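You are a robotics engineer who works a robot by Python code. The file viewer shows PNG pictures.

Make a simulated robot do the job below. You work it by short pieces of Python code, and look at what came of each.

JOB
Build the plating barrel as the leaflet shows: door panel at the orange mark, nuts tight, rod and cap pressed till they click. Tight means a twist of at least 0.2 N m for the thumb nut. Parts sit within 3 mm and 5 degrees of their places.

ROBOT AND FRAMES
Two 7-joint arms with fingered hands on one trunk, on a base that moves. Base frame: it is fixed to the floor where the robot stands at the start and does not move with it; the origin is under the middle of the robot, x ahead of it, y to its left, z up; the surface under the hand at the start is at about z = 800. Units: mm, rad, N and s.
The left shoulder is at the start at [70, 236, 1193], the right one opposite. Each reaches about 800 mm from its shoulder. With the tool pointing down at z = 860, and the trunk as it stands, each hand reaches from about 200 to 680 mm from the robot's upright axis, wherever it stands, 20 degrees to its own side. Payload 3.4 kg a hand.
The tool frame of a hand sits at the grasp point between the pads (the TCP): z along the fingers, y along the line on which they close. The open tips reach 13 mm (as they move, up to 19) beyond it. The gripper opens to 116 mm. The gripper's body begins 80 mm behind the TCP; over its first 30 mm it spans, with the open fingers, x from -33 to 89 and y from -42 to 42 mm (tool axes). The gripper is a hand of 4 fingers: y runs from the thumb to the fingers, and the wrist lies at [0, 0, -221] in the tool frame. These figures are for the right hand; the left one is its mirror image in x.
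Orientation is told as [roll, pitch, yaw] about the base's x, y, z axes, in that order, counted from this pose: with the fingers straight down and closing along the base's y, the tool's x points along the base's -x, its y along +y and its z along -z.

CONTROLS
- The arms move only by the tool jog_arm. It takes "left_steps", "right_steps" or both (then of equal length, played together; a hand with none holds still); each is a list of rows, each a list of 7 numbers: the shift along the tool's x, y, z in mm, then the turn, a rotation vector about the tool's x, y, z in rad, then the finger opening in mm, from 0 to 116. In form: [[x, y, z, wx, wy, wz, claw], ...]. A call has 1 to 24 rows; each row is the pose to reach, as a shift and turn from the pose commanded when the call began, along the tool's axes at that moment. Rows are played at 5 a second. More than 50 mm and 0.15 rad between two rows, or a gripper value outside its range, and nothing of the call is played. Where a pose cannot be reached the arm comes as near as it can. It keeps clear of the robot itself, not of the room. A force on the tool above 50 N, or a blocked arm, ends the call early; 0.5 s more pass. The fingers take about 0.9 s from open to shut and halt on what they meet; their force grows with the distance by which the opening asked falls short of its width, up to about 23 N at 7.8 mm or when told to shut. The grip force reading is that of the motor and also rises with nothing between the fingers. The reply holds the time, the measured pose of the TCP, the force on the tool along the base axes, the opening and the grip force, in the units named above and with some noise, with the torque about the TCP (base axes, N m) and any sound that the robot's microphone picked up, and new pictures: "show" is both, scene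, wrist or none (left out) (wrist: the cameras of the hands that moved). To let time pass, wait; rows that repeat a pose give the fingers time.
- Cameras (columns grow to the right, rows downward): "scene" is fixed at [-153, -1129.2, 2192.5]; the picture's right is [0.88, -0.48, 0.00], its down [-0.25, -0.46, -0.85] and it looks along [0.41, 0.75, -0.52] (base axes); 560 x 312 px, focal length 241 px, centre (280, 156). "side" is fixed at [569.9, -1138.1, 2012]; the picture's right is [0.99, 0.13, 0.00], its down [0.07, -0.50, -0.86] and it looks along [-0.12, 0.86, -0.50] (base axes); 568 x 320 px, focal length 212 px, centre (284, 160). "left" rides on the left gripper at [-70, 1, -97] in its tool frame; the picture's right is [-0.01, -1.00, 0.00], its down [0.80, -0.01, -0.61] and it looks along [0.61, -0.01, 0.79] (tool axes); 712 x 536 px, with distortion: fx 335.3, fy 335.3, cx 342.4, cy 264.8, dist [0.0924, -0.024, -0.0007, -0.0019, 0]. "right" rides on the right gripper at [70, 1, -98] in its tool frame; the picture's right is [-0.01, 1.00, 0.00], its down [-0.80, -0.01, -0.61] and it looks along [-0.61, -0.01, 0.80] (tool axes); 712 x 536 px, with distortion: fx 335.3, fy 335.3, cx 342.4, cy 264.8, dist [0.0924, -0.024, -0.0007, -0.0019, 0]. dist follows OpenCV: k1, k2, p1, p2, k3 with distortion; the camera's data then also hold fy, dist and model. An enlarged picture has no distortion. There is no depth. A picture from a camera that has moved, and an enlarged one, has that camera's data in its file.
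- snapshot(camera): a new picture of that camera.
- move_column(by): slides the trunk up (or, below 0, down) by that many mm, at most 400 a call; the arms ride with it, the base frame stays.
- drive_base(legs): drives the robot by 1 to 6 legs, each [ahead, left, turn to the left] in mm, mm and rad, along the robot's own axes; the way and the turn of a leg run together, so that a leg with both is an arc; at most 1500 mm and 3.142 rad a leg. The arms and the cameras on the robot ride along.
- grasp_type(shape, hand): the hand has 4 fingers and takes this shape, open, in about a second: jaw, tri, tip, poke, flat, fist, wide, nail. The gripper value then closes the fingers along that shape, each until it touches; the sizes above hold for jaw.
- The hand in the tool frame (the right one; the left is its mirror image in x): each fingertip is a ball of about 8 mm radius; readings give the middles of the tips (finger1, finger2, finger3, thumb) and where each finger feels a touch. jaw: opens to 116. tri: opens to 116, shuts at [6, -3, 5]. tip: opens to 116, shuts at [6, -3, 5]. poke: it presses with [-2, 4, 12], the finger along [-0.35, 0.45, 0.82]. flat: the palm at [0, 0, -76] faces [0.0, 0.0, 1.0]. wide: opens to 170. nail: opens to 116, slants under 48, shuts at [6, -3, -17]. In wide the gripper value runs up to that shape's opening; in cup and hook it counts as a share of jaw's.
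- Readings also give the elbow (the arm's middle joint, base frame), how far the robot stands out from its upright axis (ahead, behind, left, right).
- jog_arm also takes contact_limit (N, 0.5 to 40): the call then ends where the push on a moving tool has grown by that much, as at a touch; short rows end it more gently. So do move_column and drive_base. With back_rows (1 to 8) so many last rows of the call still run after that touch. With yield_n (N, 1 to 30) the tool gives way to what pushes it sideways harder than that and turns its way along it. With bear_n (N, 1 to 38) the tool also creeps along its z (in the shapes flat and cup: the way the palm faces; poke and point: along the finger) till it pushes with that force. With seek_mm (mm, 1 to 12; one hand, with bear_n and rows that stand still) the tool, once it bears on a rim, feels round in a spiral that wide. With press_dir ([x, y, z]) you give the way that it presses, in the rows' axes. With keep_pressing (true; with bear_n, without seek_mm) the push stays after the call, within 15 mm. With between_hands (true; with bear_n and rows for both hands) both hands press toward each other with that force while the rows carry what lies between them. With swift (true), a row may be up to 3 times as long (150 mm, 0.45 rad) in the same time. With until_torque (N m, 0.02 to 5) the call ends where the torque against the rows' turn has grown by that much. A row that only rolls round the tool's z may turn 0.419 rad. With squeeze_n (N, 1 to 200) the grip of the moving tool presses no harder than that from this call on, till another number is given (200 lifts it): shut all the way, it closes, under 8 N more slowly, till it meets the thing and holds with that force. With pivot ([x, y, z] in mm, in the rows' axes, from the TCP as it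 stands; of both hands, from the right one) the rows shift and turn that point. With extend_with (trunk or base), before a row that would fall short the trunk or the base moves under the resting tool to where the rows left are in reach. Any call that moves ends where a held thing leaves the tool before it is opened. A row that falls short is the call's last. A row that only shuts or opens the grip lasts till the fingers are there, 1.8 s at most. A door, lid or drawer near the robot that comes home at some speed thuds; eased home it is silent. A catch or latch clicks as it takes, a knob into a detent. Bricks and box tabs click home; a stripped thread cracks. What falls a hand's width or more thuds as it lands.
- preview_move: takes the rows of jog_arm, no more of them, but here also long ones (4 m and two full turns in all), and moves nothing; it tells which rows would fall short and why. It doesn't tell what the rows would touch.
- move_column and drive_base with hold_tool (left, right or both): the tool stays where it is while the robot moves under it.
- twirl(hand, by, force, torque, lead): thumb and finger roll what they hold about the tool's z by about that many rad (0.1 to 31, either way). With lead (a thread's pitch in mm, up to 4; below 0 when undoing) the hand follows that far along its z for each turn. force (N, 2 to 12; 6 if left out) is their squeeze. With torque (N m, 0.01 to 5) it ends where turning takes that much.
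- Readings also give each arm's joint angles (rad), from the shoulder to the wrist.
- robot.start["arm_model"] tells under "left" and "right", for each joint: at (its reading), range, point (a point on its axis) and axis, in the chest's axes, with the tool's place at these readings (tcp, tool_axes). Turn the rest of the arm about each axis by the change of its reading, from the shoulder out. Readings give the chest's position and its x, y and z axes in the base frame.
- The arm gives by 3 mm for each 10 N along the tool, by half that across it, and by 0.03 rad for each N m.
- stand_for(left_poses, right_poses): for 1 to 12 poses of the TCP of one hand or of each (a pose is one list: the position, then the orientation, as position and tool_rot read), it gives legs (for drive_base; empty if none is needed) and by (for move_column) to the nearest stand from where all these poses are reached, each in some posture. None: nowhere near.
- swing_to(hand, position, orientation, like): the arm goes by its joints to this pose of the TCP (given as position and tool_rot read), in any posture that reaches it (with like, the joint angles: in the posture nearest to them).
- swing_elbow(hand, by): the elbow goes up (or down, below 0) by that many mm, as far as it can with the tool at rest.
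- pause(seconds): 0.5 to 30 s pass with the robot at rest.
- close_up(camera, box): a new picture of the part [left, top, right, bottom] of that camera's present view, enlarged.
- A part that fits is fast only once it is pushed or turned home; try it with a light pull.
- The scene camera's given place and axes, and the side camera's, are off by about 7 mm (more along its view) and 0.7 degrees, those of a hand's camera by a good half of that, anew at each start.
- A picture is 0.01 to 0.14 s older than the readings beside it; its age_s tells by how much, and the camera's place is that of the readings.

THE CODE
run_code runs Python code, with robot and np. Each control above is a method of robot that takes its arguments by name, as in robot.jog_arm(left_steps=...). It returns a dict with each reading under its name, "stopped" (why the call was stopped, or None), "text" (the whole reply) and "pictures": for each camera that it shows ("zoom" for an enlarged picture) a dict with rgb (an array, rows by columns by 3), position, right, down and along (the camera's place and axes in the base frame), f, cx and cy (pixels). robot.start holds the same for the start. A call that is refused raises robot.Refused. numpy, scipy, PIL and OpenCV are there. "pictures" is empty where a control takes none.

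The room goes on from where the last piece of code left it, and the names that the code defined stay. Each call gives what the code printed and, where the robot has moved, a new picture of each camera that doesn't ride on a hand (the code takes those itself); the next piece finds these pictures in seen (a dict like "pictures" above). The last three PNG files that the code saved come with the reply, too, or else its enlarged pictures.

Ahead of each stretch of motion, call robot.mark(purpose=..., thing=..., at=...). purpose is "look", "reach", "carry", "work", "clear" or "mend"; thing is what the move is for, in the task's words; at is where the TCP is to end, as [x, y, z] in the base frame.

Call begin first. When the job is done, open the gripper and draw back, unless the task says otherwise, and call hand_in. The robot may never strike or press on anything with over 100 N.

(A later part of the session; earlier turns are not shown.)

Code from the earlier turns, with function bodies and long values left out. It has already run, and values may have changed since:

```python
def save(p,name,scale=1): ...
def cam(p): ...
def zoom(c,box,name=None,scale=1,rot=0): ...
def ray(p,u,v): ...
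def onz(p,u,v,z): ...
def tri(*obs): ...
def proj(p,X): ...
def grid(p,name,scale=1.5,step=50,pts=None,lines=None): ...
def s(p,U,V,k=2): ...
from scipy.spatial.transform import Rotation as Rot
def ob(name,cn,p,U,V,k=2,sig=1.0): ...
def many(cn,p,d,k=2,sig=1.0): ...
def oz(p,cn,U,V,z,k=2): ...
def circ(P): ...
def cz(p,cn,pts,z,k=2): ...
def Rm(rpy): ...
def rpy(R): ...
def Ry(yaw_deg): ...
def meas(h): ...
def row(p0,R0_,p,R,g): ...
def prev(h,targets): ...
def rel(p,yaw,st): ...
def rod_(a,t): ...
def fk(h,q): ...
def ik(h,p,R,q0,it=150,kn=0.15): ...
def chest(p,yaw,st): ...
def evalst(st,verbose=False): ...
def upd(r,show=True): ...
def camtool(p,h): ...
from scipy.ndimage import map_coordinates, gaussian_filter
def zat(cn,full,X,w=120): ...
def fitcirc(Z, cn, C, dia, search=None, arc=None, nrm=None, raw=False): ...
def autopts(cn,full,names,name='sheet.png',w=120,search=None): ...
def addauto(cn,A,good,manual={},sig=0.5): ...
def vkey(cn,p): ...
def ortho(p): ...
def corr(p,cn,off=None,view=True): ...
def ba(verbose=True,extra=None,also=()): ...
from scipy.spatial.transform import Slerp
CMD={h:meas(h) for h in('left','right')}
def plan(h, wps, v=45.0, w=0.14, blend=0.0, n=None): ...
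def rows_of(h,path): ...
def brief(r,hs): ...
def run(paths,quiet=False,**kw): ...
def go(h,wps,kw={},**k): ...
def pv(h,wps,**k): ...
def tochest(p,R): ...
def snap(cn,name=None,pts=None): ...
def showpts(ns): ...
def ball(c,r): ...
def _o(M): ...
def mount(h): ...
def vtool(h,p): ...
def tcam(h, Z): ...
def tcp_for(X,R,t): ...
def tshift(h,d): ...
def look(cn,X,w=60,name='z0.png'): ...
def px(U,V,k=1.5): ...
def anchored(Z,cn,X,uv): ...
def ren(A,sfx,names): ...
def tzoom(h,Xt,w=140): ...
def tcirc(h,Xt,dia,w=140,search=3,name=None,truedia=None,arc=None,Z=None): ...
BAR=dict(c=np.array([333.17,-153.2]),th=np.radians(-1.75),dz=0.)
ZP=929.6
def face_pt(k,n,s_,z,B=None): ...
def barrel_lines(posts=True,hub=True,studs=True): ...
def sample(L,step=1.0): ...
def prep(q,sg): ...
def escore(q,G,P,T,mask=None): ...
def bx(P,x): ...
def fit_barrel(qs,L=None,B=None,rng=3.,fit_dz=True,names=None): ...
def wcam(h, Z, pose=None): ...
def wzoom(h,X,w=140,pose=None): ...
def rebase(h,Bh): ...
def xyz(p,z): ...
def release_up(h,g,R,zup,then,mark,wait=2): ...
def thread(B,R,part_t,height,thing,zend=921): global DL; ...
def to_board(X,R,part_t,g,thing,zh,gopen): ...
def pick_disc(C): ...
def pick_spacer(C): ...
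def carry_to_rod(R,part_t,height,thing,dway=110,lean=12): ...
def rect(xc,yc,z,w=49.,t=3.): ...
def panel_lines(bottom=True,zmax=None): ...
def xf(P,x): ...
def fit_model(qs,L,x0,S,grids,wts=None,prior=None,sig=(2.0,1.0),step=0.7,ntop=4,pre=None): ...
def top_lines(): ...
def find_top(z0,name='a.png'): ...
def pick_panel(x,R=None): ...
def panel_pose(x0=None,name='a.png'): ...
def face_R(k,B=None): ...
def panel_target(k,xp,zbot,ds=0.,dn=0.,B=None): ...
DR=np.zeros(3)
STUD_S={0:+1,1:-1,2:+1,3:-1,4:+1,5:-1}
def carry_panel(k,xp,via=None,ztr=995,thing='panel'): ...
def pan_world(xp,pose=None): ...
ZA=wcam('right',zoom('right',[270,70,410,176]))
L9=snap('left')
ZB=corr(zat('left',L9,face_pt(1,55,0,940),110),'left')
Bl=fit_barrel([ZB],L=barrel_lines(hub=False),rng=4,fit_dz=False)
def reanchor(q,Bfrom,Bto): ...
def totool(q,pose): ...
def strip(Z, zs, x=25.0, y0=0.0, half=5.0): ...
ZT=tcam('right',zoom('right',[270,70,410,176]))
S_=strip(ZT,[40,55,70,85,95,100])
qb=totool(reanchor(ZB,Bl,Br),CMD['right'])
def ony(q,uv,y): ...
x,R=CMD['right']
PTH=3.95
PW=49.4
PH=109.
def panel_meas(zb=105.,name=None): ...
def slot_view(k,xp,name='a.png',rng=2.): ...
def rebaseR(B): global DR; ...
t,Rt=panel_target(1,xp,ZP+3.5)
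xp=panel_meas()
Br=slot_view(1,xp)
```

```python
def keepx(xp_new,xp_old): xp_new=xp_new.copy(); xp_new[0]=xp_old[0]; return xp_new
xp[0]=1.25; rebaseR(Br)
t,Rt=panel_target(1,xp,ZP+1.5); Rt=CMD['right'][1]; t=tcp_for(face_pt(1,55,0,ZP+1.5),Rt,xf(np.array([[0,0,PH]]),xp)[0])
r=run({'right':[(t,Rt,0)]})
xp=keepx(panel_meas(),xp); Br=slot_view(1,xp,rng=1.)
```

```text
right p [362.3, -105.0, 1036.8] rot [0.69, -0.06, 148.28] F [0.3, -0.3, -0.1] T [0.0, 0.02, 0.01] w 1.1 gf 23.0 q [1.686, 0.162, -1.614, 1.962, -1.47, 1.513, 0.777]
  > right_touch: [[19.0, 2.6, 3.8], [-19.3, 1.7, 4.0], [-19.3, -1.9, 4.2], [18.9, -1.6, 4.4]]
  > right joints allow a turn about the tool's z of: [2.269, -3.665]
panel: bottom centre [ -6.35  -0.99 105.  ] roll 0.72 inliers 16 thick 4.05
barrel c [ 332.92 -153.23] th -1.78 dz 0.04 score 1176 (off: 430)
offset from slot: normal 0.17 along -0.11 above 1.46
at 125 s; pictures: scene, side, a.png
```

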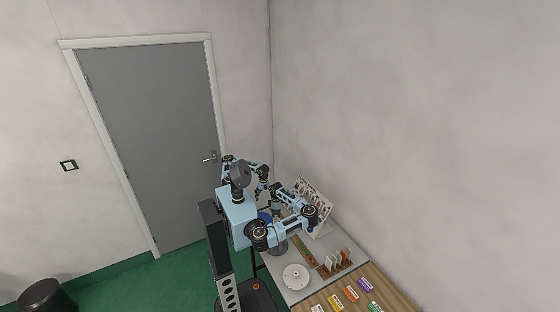

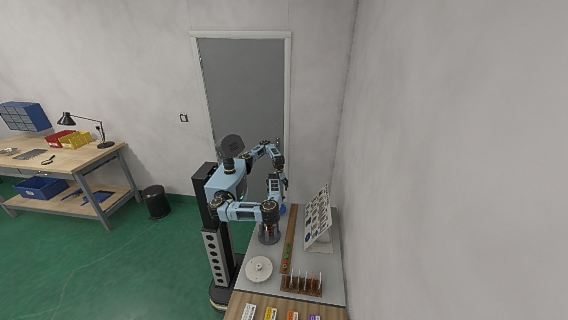

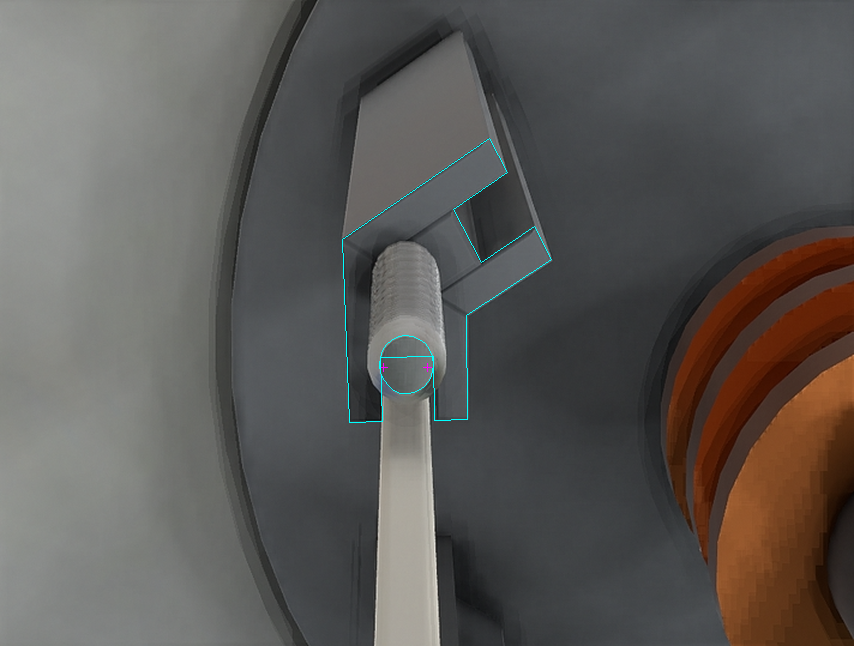

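```python
def insert_panel(k,xp,B,thing='panel',zend=946.5):
    rebaseR(B); Rt=CMD['right'][1]; t=tcp_for(face_pt(k,55,0,ZP),Rt,xf(np.array([[0,0,PH]]),xp)[0])
    robot.mark(purpose='carry',thing=thing,at=xyz(t,zend).tolist())
    zs=[t[2]+0.5,t[2]-2,t[2]-6]+list(np.linspace(t[2]-6,zend+4,6)[1:])+[zend]
    return run({'right':[(xyz(t,z),Rt,0) for z in zs]},contact_limit=4)
r=insert_panel(1,xp,Br)
L9=snap('left'); ZB=corr(zat('left',L9,face_pt(1,55,0,920),170),'left'); grid(ZB,'b.png',1.2,0); snap('right','a.png');
```

```text
right p [362.5, -106.2, 949.2] rot [0.69, -0.06, 148.28] F [-0.2, -0.7, 0.0] T [-0.08, 0.0, 0.02] w 1.2 gf 23.6 q [1.552, 0.133, -1.792, 1.927, -1.66, 1.375, 0.785]
  > right_touch: [[19.4, 2.3, 4.0], [-18.7, 1.6, 3.7], [-18.9, -1.3, 4.8], [19.6, -2.1, 4.3]]
  > right joints allow a turn about the tool's z of: [2.269, -3.665]
at 130 s; pictures: scene, side, b.png, a.png
```

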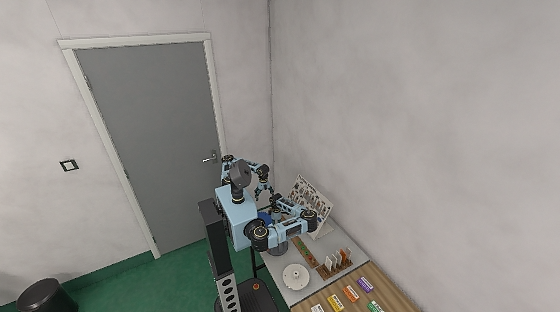

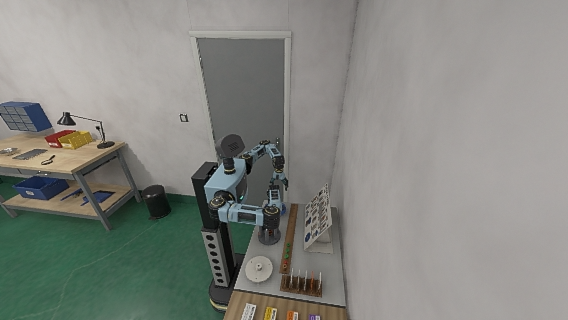

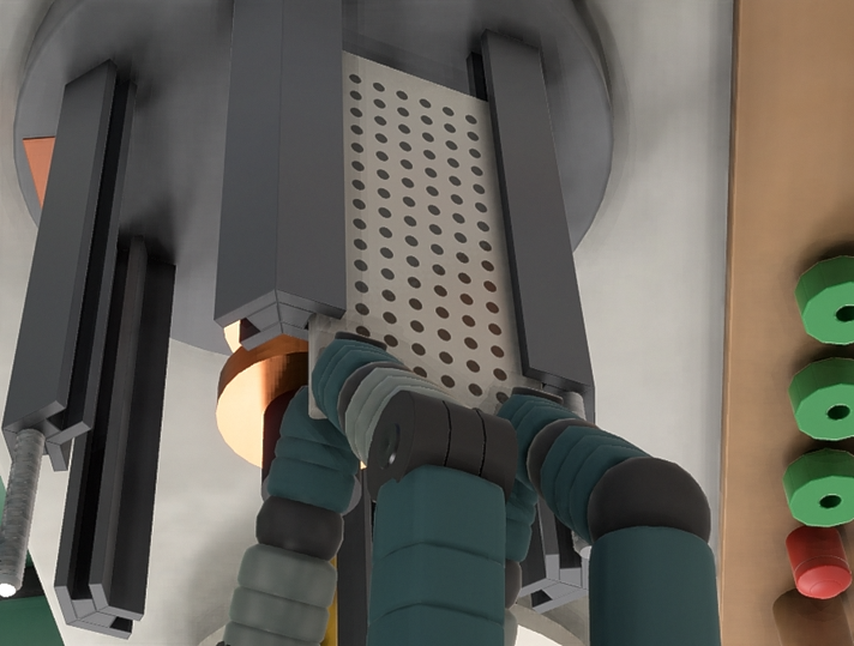

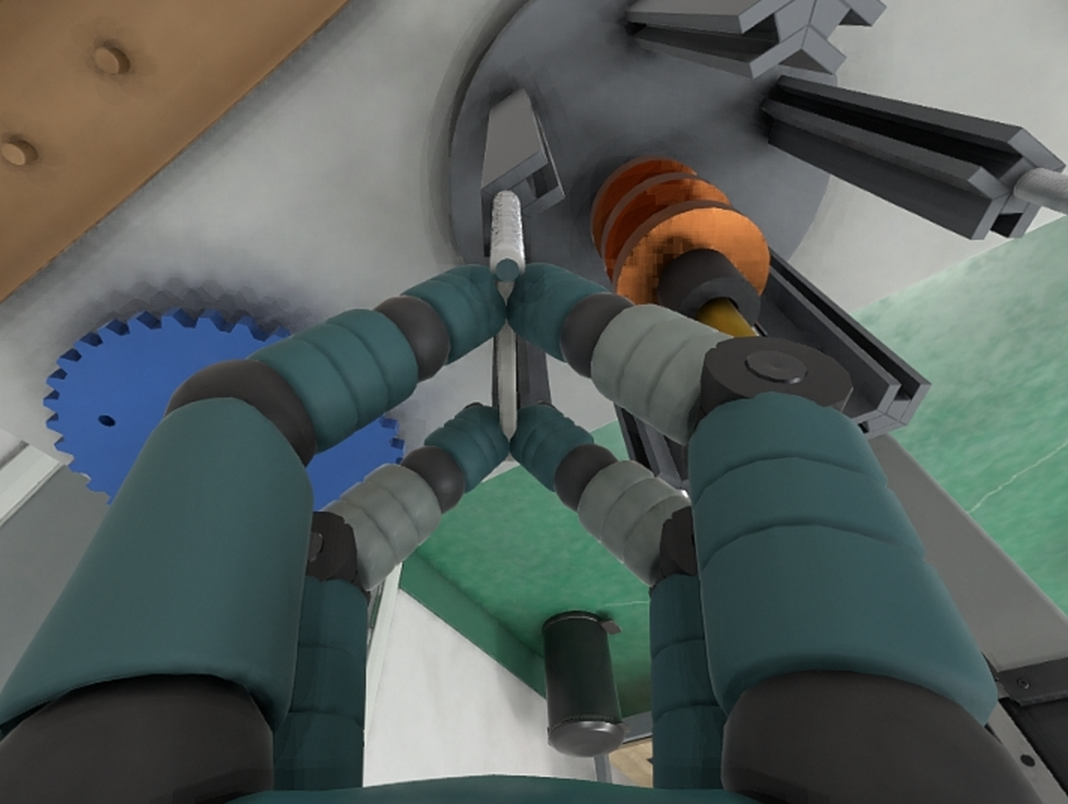

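```python
PANELS={2:(525.7,-468.5,89.7),3:(563.3,-468.7,89.0),4:(601.5,-469.0,88.9),5:(634.0,-469.2,87.6),6:(677.6,-469.5,89.3)}
def to_panel(i,k_done,thing='panel'):
    p,R=CMD['right']; robot.mark(purpose='clear',thing='panel',at=xyz(p,1005).tolist())
    r=run({'right':[(p,R,13)]},quiet=True); print([l for l in r['text'].split('\n') if 'heard' in l or 'stop' in l])
    X=np.array([*PANELS[i][:2],918.3]); Rp=Ry(PANELS[i][2]); robot.mark(purpose='reach',thing=thing,at=X.tolist())
    tt=X+[0,0,24]; c=np.r_[BAR['c'],0]; d=tt-p; d[2]=0; d/=np.linalg.norm(d); a=max(40,(c-p)[:2]@d[:2]+125)
    sl=Slerp([0,1],Rot.from_matrix([R,Rp]))
    CMD['right']=(p+DR,R); p=p+DR
    r=go('right',[(xyz(p,1008),R,13,30),(xyz(p+a*d,1008),sl(.5).as_matrix(),14,45),(tt+[0,0,26],Rp,14,45),(tt,Rp,14,18)],blend=0.6)
    L9=snap('left'); ZB=corr(zat('left',L9,[333,-153,900],200),'left'); grid(ZB,'b.png',1.2,0)
    return find_top(r['right_position'][2]-1.2-918.3)
x=to_panel(2,1)
```

```text
[]
right p [525.6, -469.0, 942.2] rot [-0.29, -0.11, 89.67] F [-0.4, 0.3, -0.2] T [0.0, -0.02, 0.01] w 14.0 gf 0.2 q [1.515, 1.121, -1.765, 1.763, -1.646, 1.33, 0.658]
  > right joints allow a turn about the tool's z of: [2.269, -3.665]
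top [-0.03  1.62 22.7 ] yaw 1.78 score 629
at 135 s; pictures: scene, side, b.png, a.png
```

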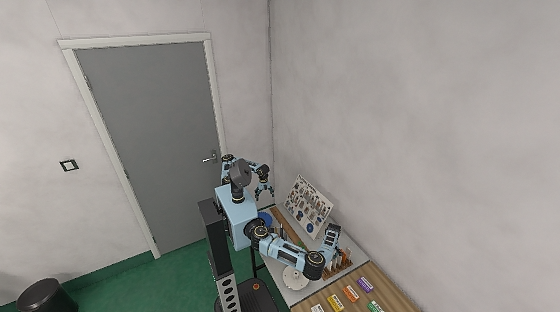

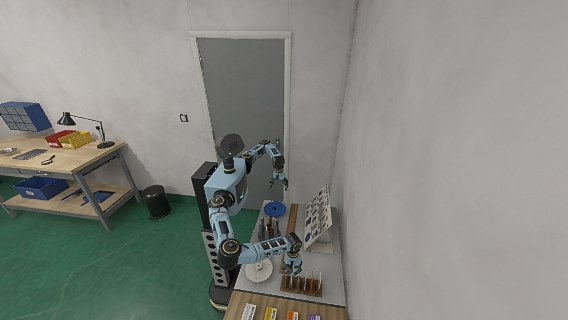

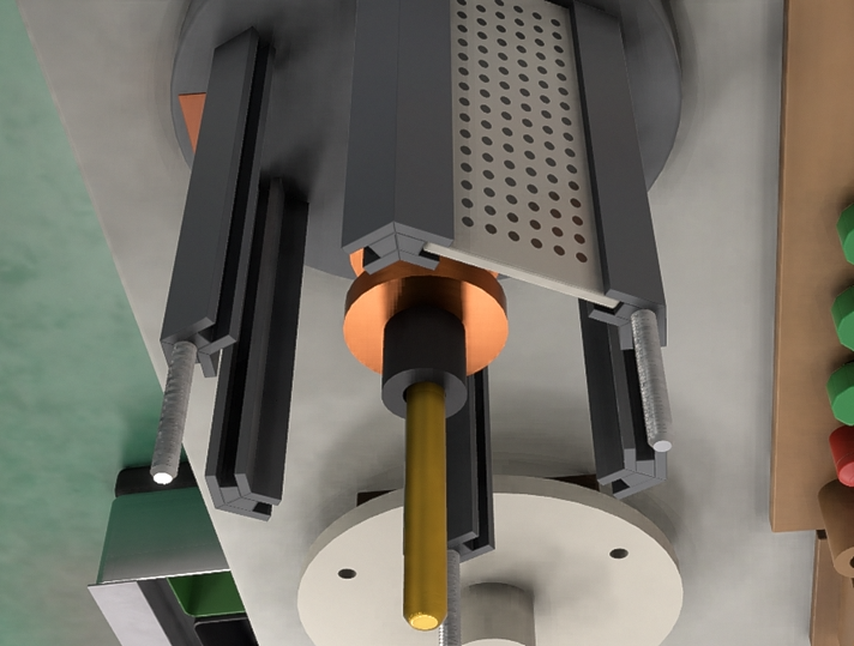

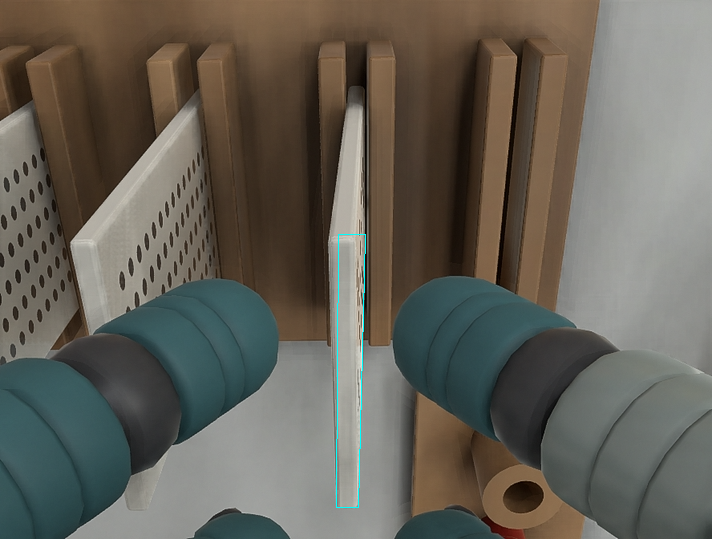

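```python
def top_manual(n_,f_):
    Z=tcam('right',zoom('right',[200,60,490,278]))
    zs=np.linspace(15,32,171); e=[abs(np.linalg.norm(onz(Z,*n_,z)-onz(Z,*f_,z))-49.3) for z in zs]; z=zs[np.argmin(e)]
    a,b=onz(Z,*n_,z),onz(Z,*f_,z); x=np.r_[(a+b)/2,0,0,np.arctan2(a[1]-b[1],a[0]-b[0])]; print('top',x[:3],np.degrees(x[5])); return x
def pick_panel(x):
    R0_=CMD['right'][1]; R=R0_@Rot.from_rotvec([0,0,x[5]]).as_matrix()
    p=tshift('right',[x[0],x[1]-0.2,x[2]+3.5])
    r=run({'right':[(p+[0,0,16],R,13),(p+[0,0,6],R,12),(p,R,12),(p,R,0),(p,R,0)]}); return r
x=top_manual((342,238),(348,507)); r=pick_panel(x)
XP0=np.array([0,0.5,-3.5,np.radians(0.6),0,0])
def hover_meas(k,zb=105.5):
    xp=panel_meas(zb); B=slot_view(k,xp,rng=4); return xp,B
if r['right_grasp_force']>15:
    r=carry_panel(2,XP0,via=[400,-250,0],ztr=998); xp,Br=hover_meas(2)
    L9=snap('left'); ZB=corr(zat('left',L9,face_pt(2,55,0,940),110),'left'); grid(ZB,'b.png',1.2,0)
```

```text
top [-0.98  1.03 23.9 ] -0.09707809525076685
right p [523.4, -466.8, 917.0] rot [-0.23, -0.11, 89.78] F [-0.6, -0.4, 0.8] T [0.04, 0.02, 0.07] w 0.3 gf 22.8 q [1.463, 1.1, -1.782, 1.74, -1.677, 1.272, 0.663]
  > left_mean force: [-0.11, 0.15, -0.35]
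  > right_mean force: [-0.15, -0.12, 0.43]
  > right_touch: [[18.6, 2.4, 3.6], [-18.5, 3.0, 4.2], [-19.1, -2.2, 3.0], [18.8, -1.1, 4.1]]
  > right joints allow a turn about the tool's z of: [2.269, -3.665]
right p [311.0, -104.8, 1045.4] rot [0.69, -0.11, 28.19] F [0.8, -0.1, -0.3] T [0.02, -0.02, 0.0] w 0.3 gf 23.1 q [1.923, 0.106, -1.728, 2.105, -1.323, 1.286, 3.014]
  > right_touch: [[18.8, 3.2, 3.9], [-17.9, 1.9, 4.3], [-18.7, -2.0, 3.2], [19.3, -1.0, 4.3]]
  > right joints allow a turn about the tool's z of: [0.0, -5.934]
panel: bottom centre [  1.15   0.61 105.5 ] roll 0.66 inliers 16 thick 4.05
barrel c [ 332.63 -153.72] th -1.72 dz -0.18 score 970 (off: 400)
offset from slot: normal 1.45 along -2.14 above 8.59
at 141 s; pictures: scene, side, a.png, b.png
```

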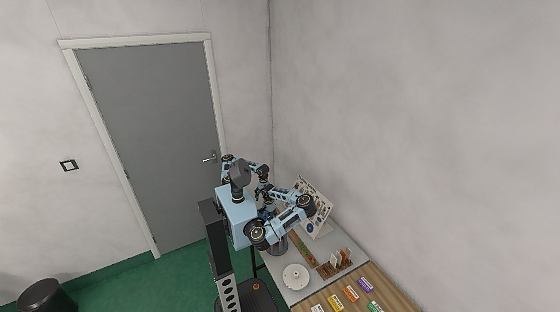

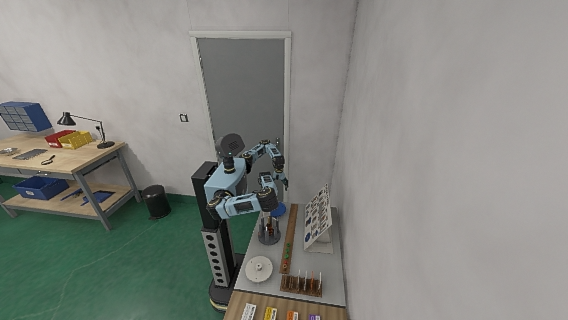

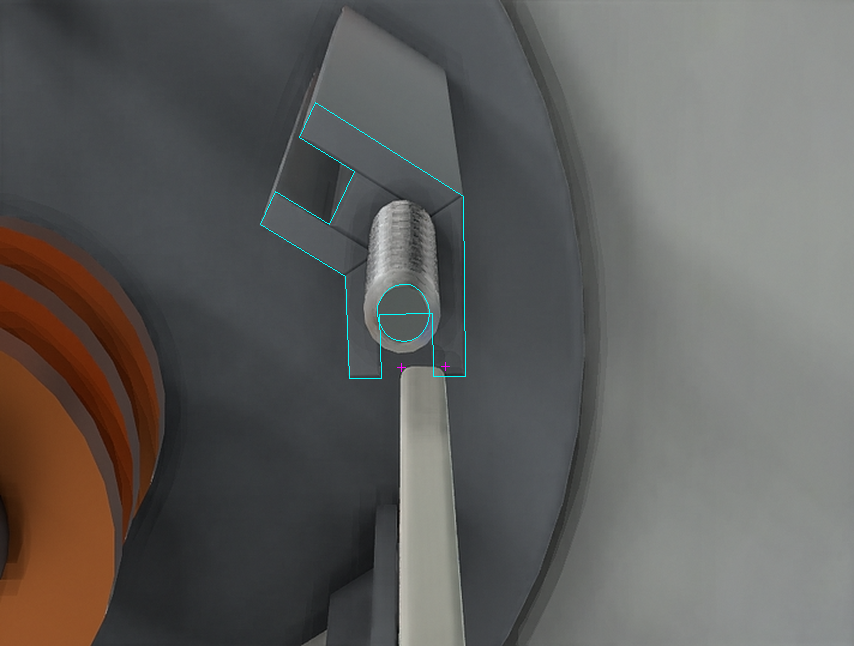

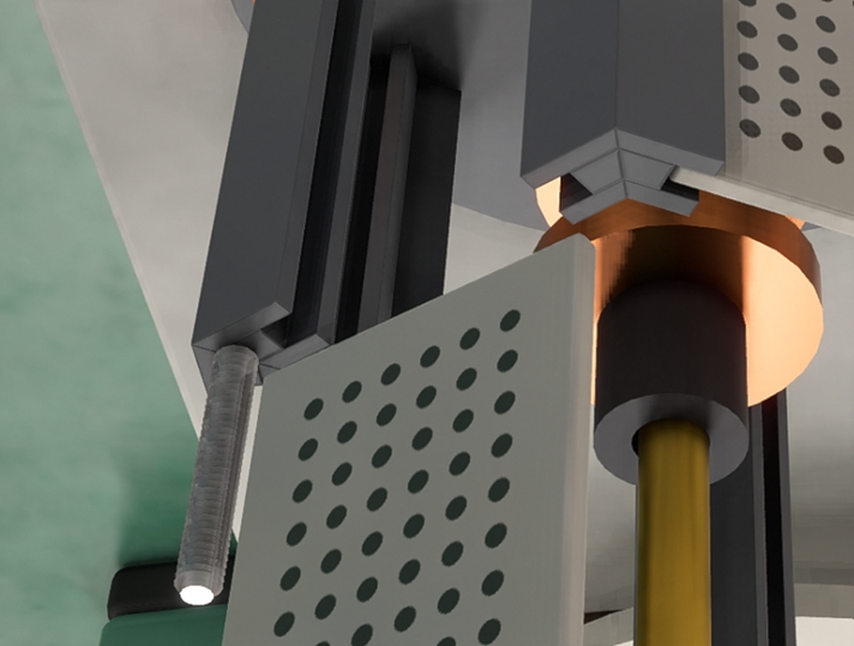

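```python
def align(k,xp,B,h=1.5,rot=True):
    rebaseR(B); t,Rt=panel_target(k,xp,ZP+h); c0=CMD['right'][0]
    r=run({'right':[(xyz(t,(t[2]+c0[2])/2+1),Rt,0),(t,Rt,0)]})
    xp=keepx(panel_meas(xp[2]+PH),xp); B=slot_view(k,xp,rng=1.5); return xp,B
p,R=CMD['right']; pv('right',[(p+[0,0,-100],R,0)],v=20)
xp,Br=align(2,xp,Br)
```

```text
5 every row is in reach
right p [309.1, -106.8, 1036.1] rot [0.69, -0.11, 28.19] F [0.8, -0.2, 0.0] T [0.0, 0.01, -0.05] w 0.3 gf 23.0 q [1.95, 0.103, -1.77, 2.121, -1.321, 1.239, 3.018]
  > right_touch: [[18.8, 2.5, 4.6], [-17.7, 2.9, 3.1], [-18.0, -1.9, 4.0], [18.0, -1.1, 3.8]]
  > right joints allow a turn about the tool's z of: [0.0, -5.934]
panel: bottom centre [ -1.7    0.5  105.51] roll 0.70 inliers 16 thick 4.00
barrel c [ 333.26 -152.27] th -1.67 dz 0.59 score 960 (off: 409)
offset from slot: normal -0.88 along 0.47 above 0.90
at 142 s; pictures: scene, side, a.png
```

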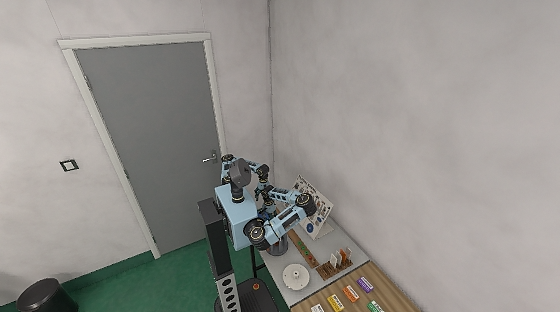

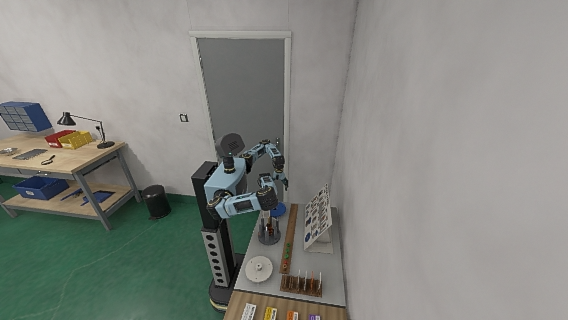

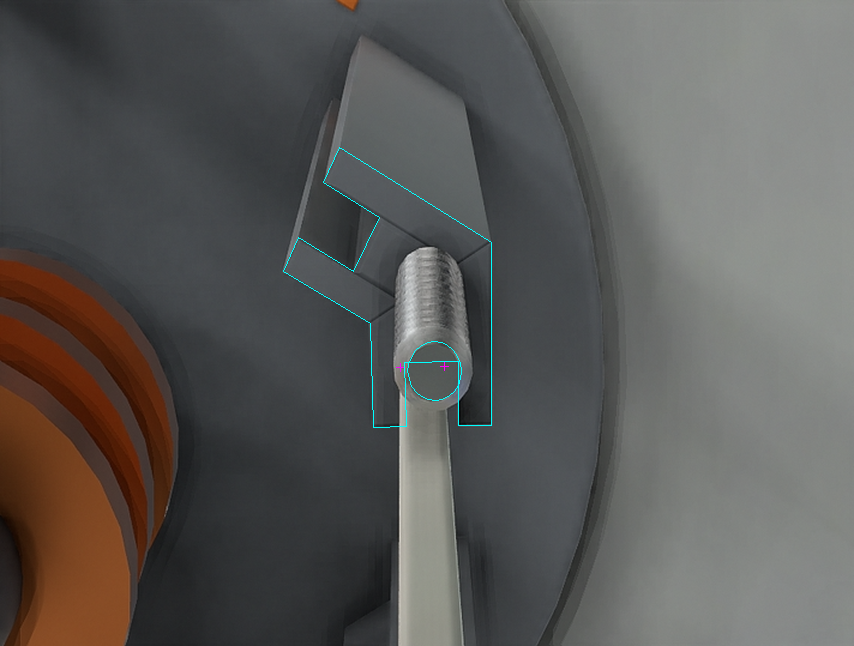

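```python
def offs(k,xp,B):
    x,R=CMD['right']; bot=x+R@xf(np.array([[0,0,PH]]),xp)[0]; a=B['th']+np.radians(60*k); d=bot[:2]-B['c']
    return d@[np.cos(a),np.sin(a)]-55,d@[-np.sin(a),np.cos(a)]
def fine_insert(k,xp,B,thing='panel'):
    for it in range(2):
        n_,s_=offs(k,xp,B)
        if abs(n_)<0.55 and abs(s_)<0.7: return insert_panel(k,xp,B,thing)
        if it==1: return None
        rebaseR(B); Rt=CMD['right'][1]; t=tcp_for(face_pt(k,55,0,ZP+1.2),Rt,xf(np.array([[0,0,PH]]),xp)[0])
        run({'right':[(t,Rt,0)]},quiet=True); B=slot_view(k,xp,rng=1.)
r=fine_insert(2,xp,Br)
if r and not r['stopped']: x=to_panel(3,2)
```

```text
barrel c [ 332.94 -153.63] th -1.64 dz -0.16 score 987 (off: 404)
offset from slot: normal 0.27 along -0.44 above 1.36
right p [308.0, -105.6, 1034.3] rot [0.52, -0.11, 28.3] F [0.2, -0.1, -1.0] T [0.02, -0.01, 0.1] w 0.3 gf 22.6 q [1.95, 0.098, -1.78, 2.117, -1.326, 1.227, 3.014]
  > right_touch: [[19.1, 3.0, 3.1], [-18.2, 2.4, 4.3], [-18.6, -1.3, 3.6], [18.7, -1.2, 3.2]]
  > right joints allow a turn about the tool's z of: [0.0, -5.934]
  > stopped in row 4 (right hand): the force on the tool changed by as much as was asked; the commanded pose now lies on the row's line, as far along as the tool got
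STOPPED stopped in row 4 (right hand): the force on the tool changed by as much as was asked; the commanded pose now lies on the row's line, as far along as the tool got
at 144 s; pictures: scene, side, a.png
```

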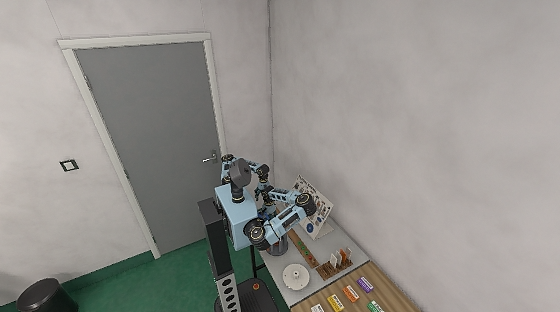

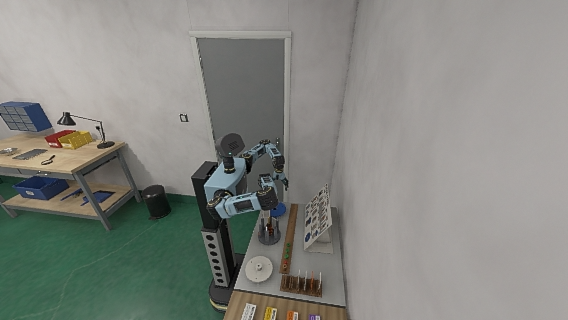

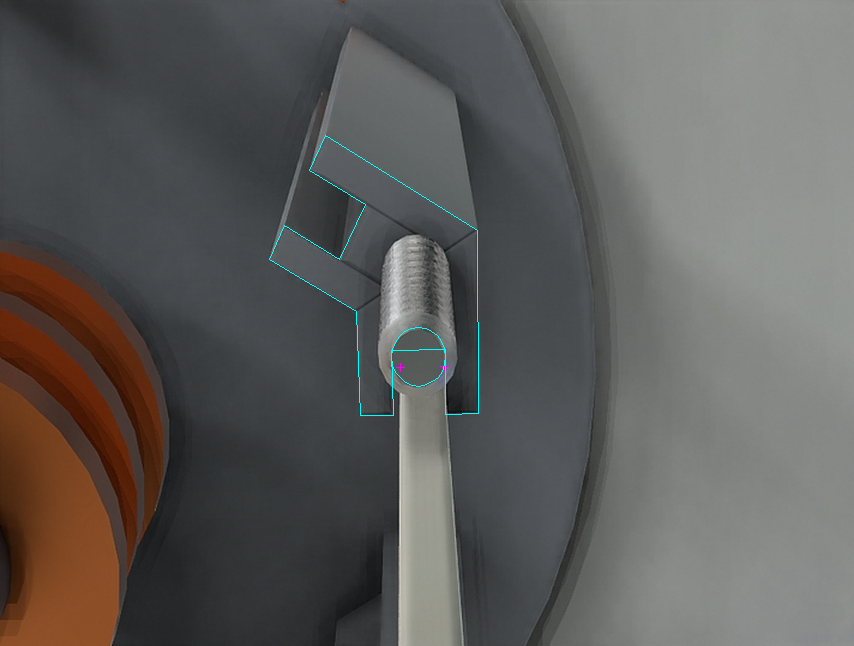

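```python
xp=keepx(panel_meas(xp[2]+PH),xp); Br=slot_view(2,xp,rng=3.)
L9=snap('left'); ZB=corr(zat('left',L9,face_pt(2,55,0,932),75),'left'); Bl=fit_barrel([corr(zat('left',L9,face_pt(2,30,0,940),130),'left')],L=barrel_lines(hub=False),rng=4,fit_dz=False)
qb=reanchor(ZB,Bl,Br); grid(qb,'b.png',1.5,0,lines=[bx(l,[*Br['c'],Br['th'],Br['dz']]) for l in barrel_lines(hub=False)]+pan_world(xp)[1:])
```

```text
panel: bottom centre [ -1.8    1.39 105.52] roll 0.12 inliers 16 thick 4.05
barrel c [ 332.05 -152.94] th -1.81 dz 2.03 score 995 (off: 385)
offset from slot: normal 0.42 along -0.23 above -2.83
barrel c [ 331.97 -153.59] th -1.75 dz 0.00 score 1277 (off: 570)
at 144 s; pictures: a.png, b.png
```

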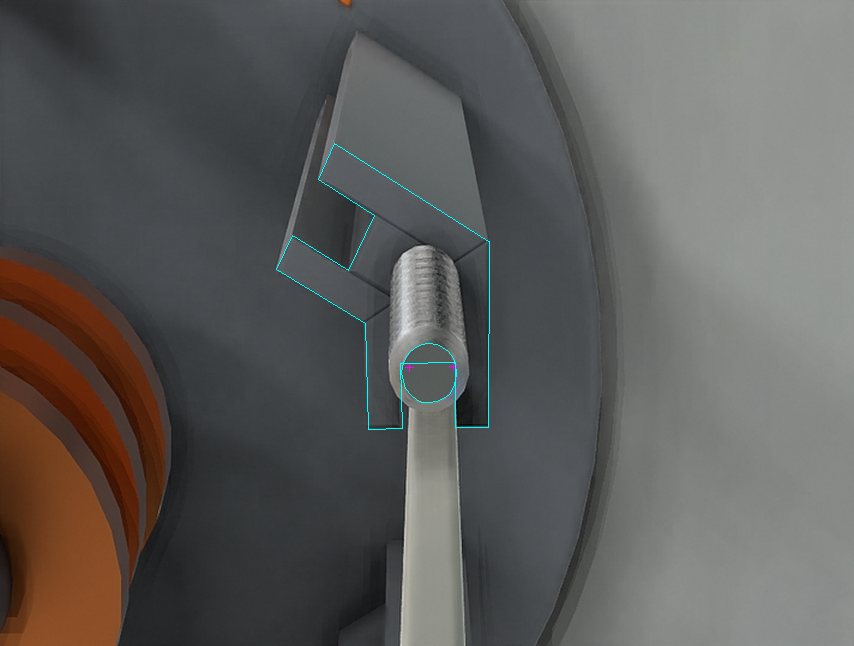

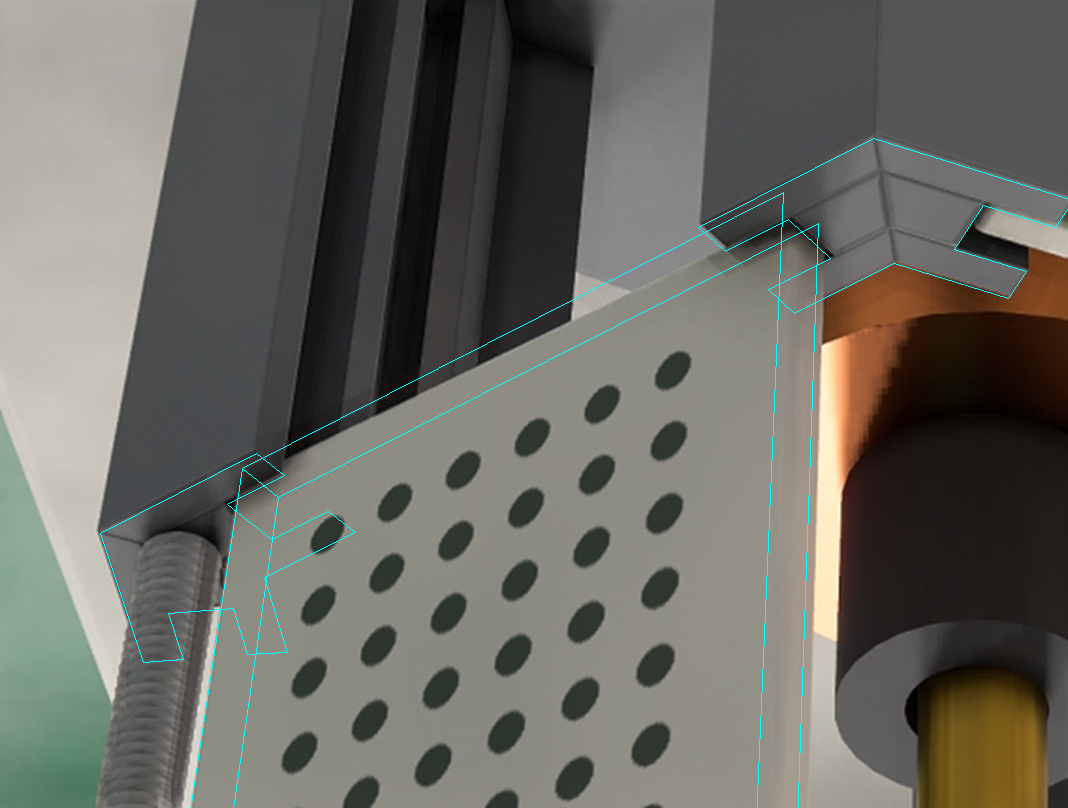

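```python
a=Br['th']+np.radians(120); nn=np.array([np.cos(a),np.sin(a),0]); ss=np.array([-np.sin(a),np.cos(a),0])
p,R=CMD['right']; p=p+0.7*ss-0.3*nn
robot.mark(purpose='mend',thing='panel',at=xyz(p,948).tolist())
r=run({'right':[(p+[0,0,z],R,0) for z in (0.5,-1,-3,-6,-10)]},contact_limit=4)
L9=snap('left'); ZB=corr(zat('left',L9,face_pt(2,55,0,932),110),'left'); grid(ZB,'b.png',1.2,0)
```

```text
right p [308.8, -107.3, 1024.5] rot [0.52, -0.23, 28.36] F [-0.5, 0.3, 1.0] T [0.07, -0.01, 0.14] w 0.3 gf 23.2 q [1.984, 0.082, -1.829, 2.124, -1.318, 1.166, 3.012]
  > right_touch: [[19.1, 3.4, 4.3], [-17.6, 1.9, 4.7], [-18.8, -2.0, 4.3], [18.9, -1.3, 4.2]]
  > right joints allow a turn about the tool's z of: [0.0, -5.934]
at 146 s; pictures: scene, side, b.png
```

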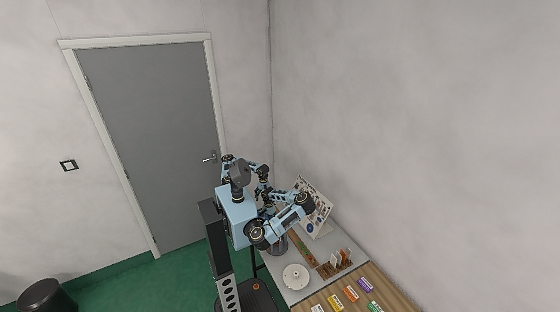

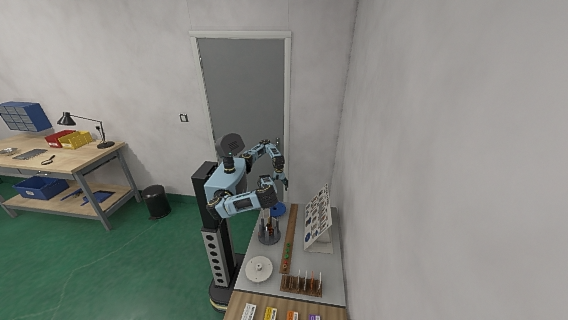

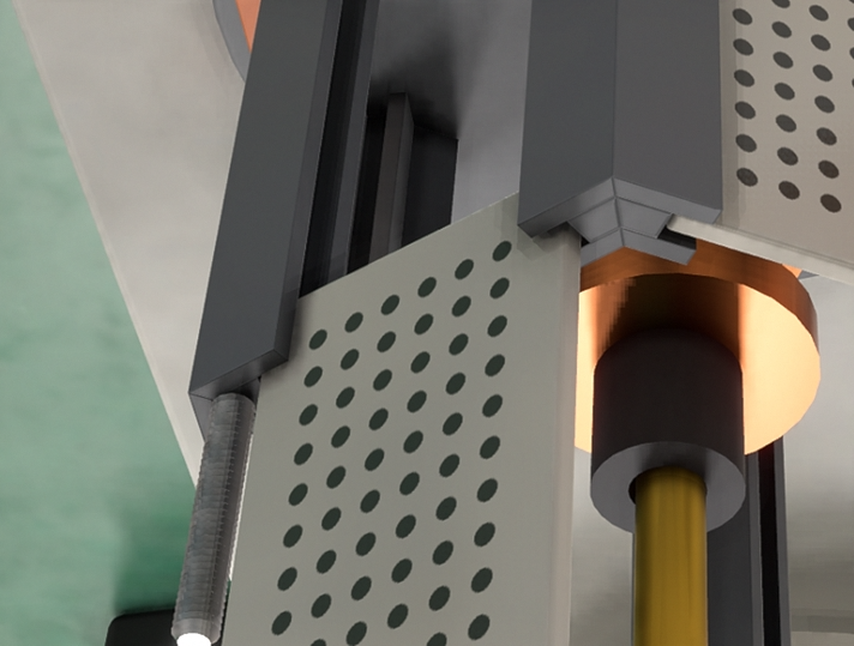

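```python
p,R=CMD['right']; robot.mark(purpose='carry',thing='panel',at=xyz(p,948).tolist())
r=run({'right':[(xyz(p,z),R,0) for z in list(np.linspace(p[2],952,7)[1:])+[948]]},contact_limit=4)
if not r['stopped']:
    CMD['right']=(CMD['right'][0]-[0,0,1.5],R); x=to_panel(3,2)
```

```text
right p [307.7, -106.6, 949.0] rot [0.52, -0.23, 28.3] F [0.3, 2.6, 0.1] T [0.0, -0.04, 0.12] w 0.3 gf 23.3 q [2.159, -0.175, -2.145, 2.08, -1.253, 0.738, 3.016]
  > right_touch: [[19.4, 3.1, 3.6], [-19.3, 1.7, 3.4], [-19.3, -1.7, 4.5], [18.4, -0.9, 4.9]]
  > right joints allow a turn about the tool's z of: [0.0, -5.934]
[]
right p [561.8, -468.7, 941.9] rot [0.11, -0.11, 88.81] F [0.1, -0.3, -0.2] T [0.02, -0.01, 0.0] w 12.6 gf 0.0 q [1.81, 0.934, -2.162, 1.573, -1.414, 1.176, 0.581]
  > right joints allow a turn about the tool's z of: [2.443, -3.491]
top [-0.25 -0.86 22.4 ] yaw -0.75 score 576
at 154 s; pictures: scene, side, b.png, a.png
```

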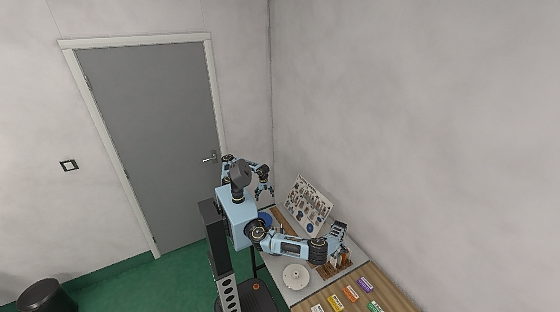

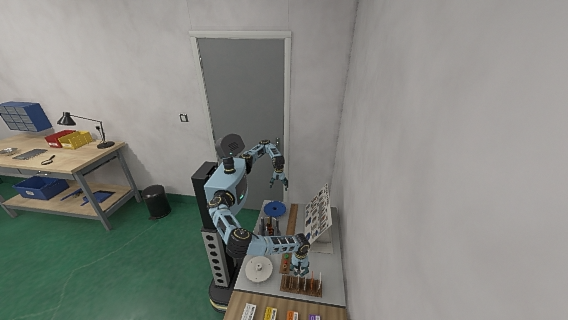

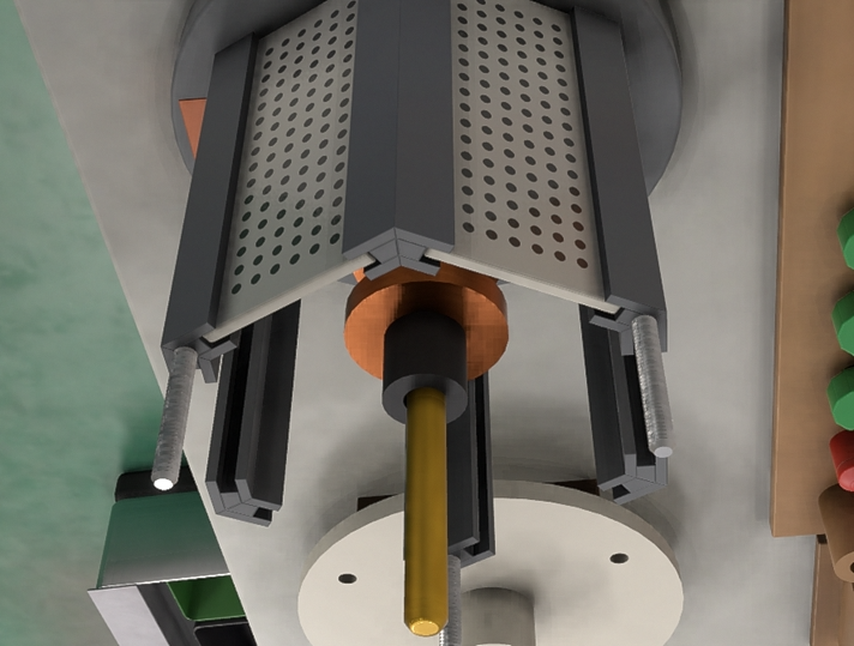

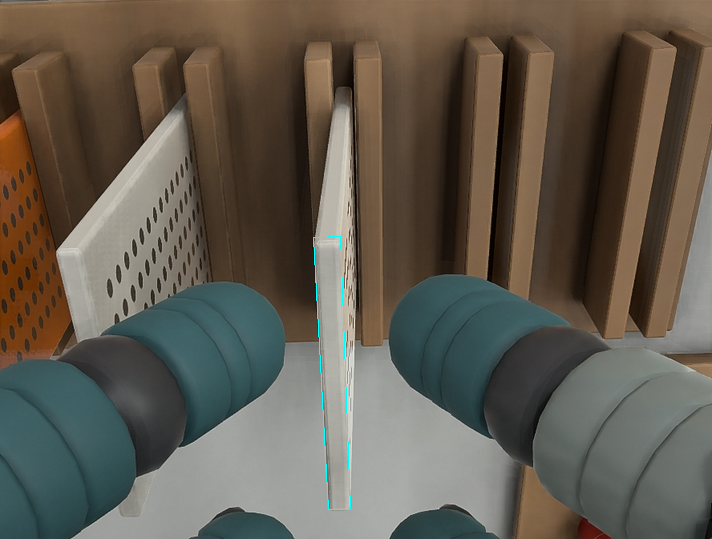

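```python
PW=49.9
x=top_manual((327,239.5),(340.5,509)); x[5]=np.radians(-0.6); r=pick_panel(x)
if r['right_grasp_force']>15:
    r=carry_panel(0,XP0,ztr=978); xp,Br=hover_meas(0)
```

```text
top [-0.9  -0.73 23.2 ] -1.0540635149789876
right p [565.2, -468.4, 915.7] rot [0.4, -0.17, 89.27] F [-0.4, 0.0, -0.1] T [0.01, 0.02, 0.01] w 0.8 gf 22.9 q [1.74, 0.897, -2.176, 1.524, -1.424, 1.108, 0.571]
  > left_mean force: [-0.25, 0.06, 0.15]
  > right_mean force: [-0.31, 0.45, 0.22]
  > right_touch: [[19.4, 1.5, 5.6], [-18.7, 1.7, 4.4], [-18.9, -2.1, 4.1], [18.1, -1.5, 3.9]]
  > right joints allow a turn about the tool's z of: [2.443, -3.491]
right p [389.7, -156.7, 1045.5] rot [0.74, -0.17, 88.35] F [0.4, 0.2, -0.3] T [0.0, -0.01, -0.01] w 0.8 gf 22.8 q [2.049, 0.3, -1.927, 2.046, -1.222, 1.196, 1.623]
  > right_touch: [[19.3, 2.1, 3.6], [-19.8, 1.3, 4.3], [-19.2, -1.4, 4.3], [18.3, -2.2, 3.7]]
  > right joints allow a turn about the tool's z of: [2.269, -4.712]
panel: bottom centre [  0.3   -0.01 105.5 ] roll 0.12 inliers 16 thick 4.05
barrel c [ 332.06 -153.75] th -1.62 dz -0.54 score 1031 (off: 409)
offset from slot: normal 0.46 along -2.24 above 8.94
at 161 s; pictures: scene, side, a.png
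```

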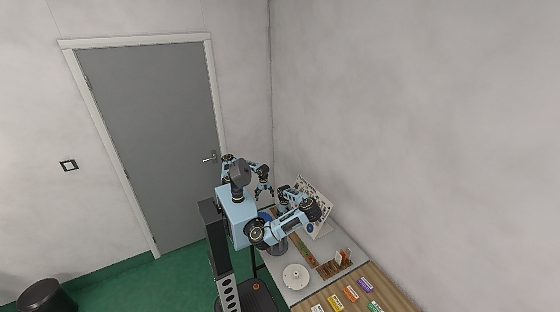

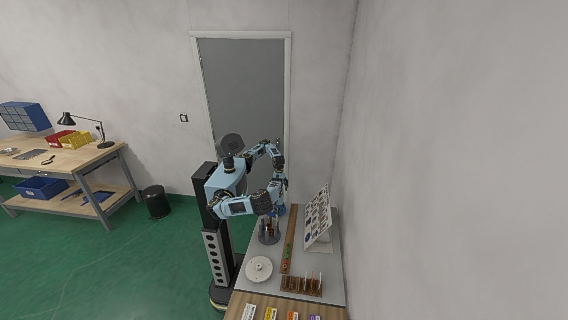

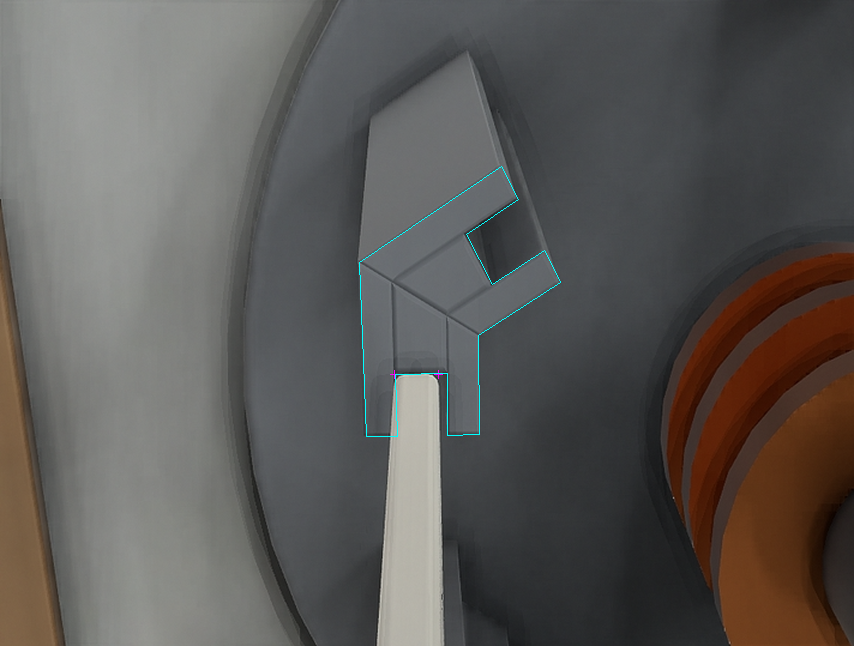

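```python
def fine_insert(k,xp,B,thing='panel'):
    for it in range(2):
        n_,s_=offs(k,xp,B)
        if abs(n_)<0.5 and abs(s_)<0.5: return insert_panel(k,xp,B,thing)
        if it==1: return None
        rebaseR(B); Rt=CMD['right'][1]; t=tcp_for(face_pt(k,55,0,ZP+1.2),Rt,xf(np.array([[0,0,PH]]),xp)[0])
        run({'right':[(t,Rt,0)]},quiet=True); B=slot_view(k,xp,rng=1.); globals()['Br']=B
xp,Br=align(0,xp,Br,h=2.0)
r=fine_insert(0,xp,Br)
if r and not r['stopped']: x=to_panel(4,0)
```

```text
right p [389.0, -155.9, 1037.2] rot [0.4, 0.17, 88.29] F [0.2, -0.3, 0.3] T [-0.01, 0.0, -0.01] w 0.8 gf 22.8 q [2.042, 0.283, -1.939, 2.049, -1.243, 1.183, 1.642]
  > right_touch: [[18.5, 2.2, 4.1], [-19.6, 1.6, 3.7], [-18.6, -2.2, 4.5], [17.9, -2.4, 4.2]]
  > right joints allow a turn about the tool's z of: [2.269, -4.712]
panel: bottom centre [  0.3   -0.09 105.5 ] roll 0.15 inliers 16 thick 4.05
barrel c [ 333.8  -151.87] th -1.66 dz -0.23 score 1021 (off: 363)
offset from slot: normal -0.51 along -1.30 above 2.23
barrel c [ 333.68 -153.52] th -1.79 dz 0.72 score 1033 (off: 361)
offset from slot: normal -0.52 along 0.43 above 0.48
at 162 s; pictures: scene, side, a.png
```

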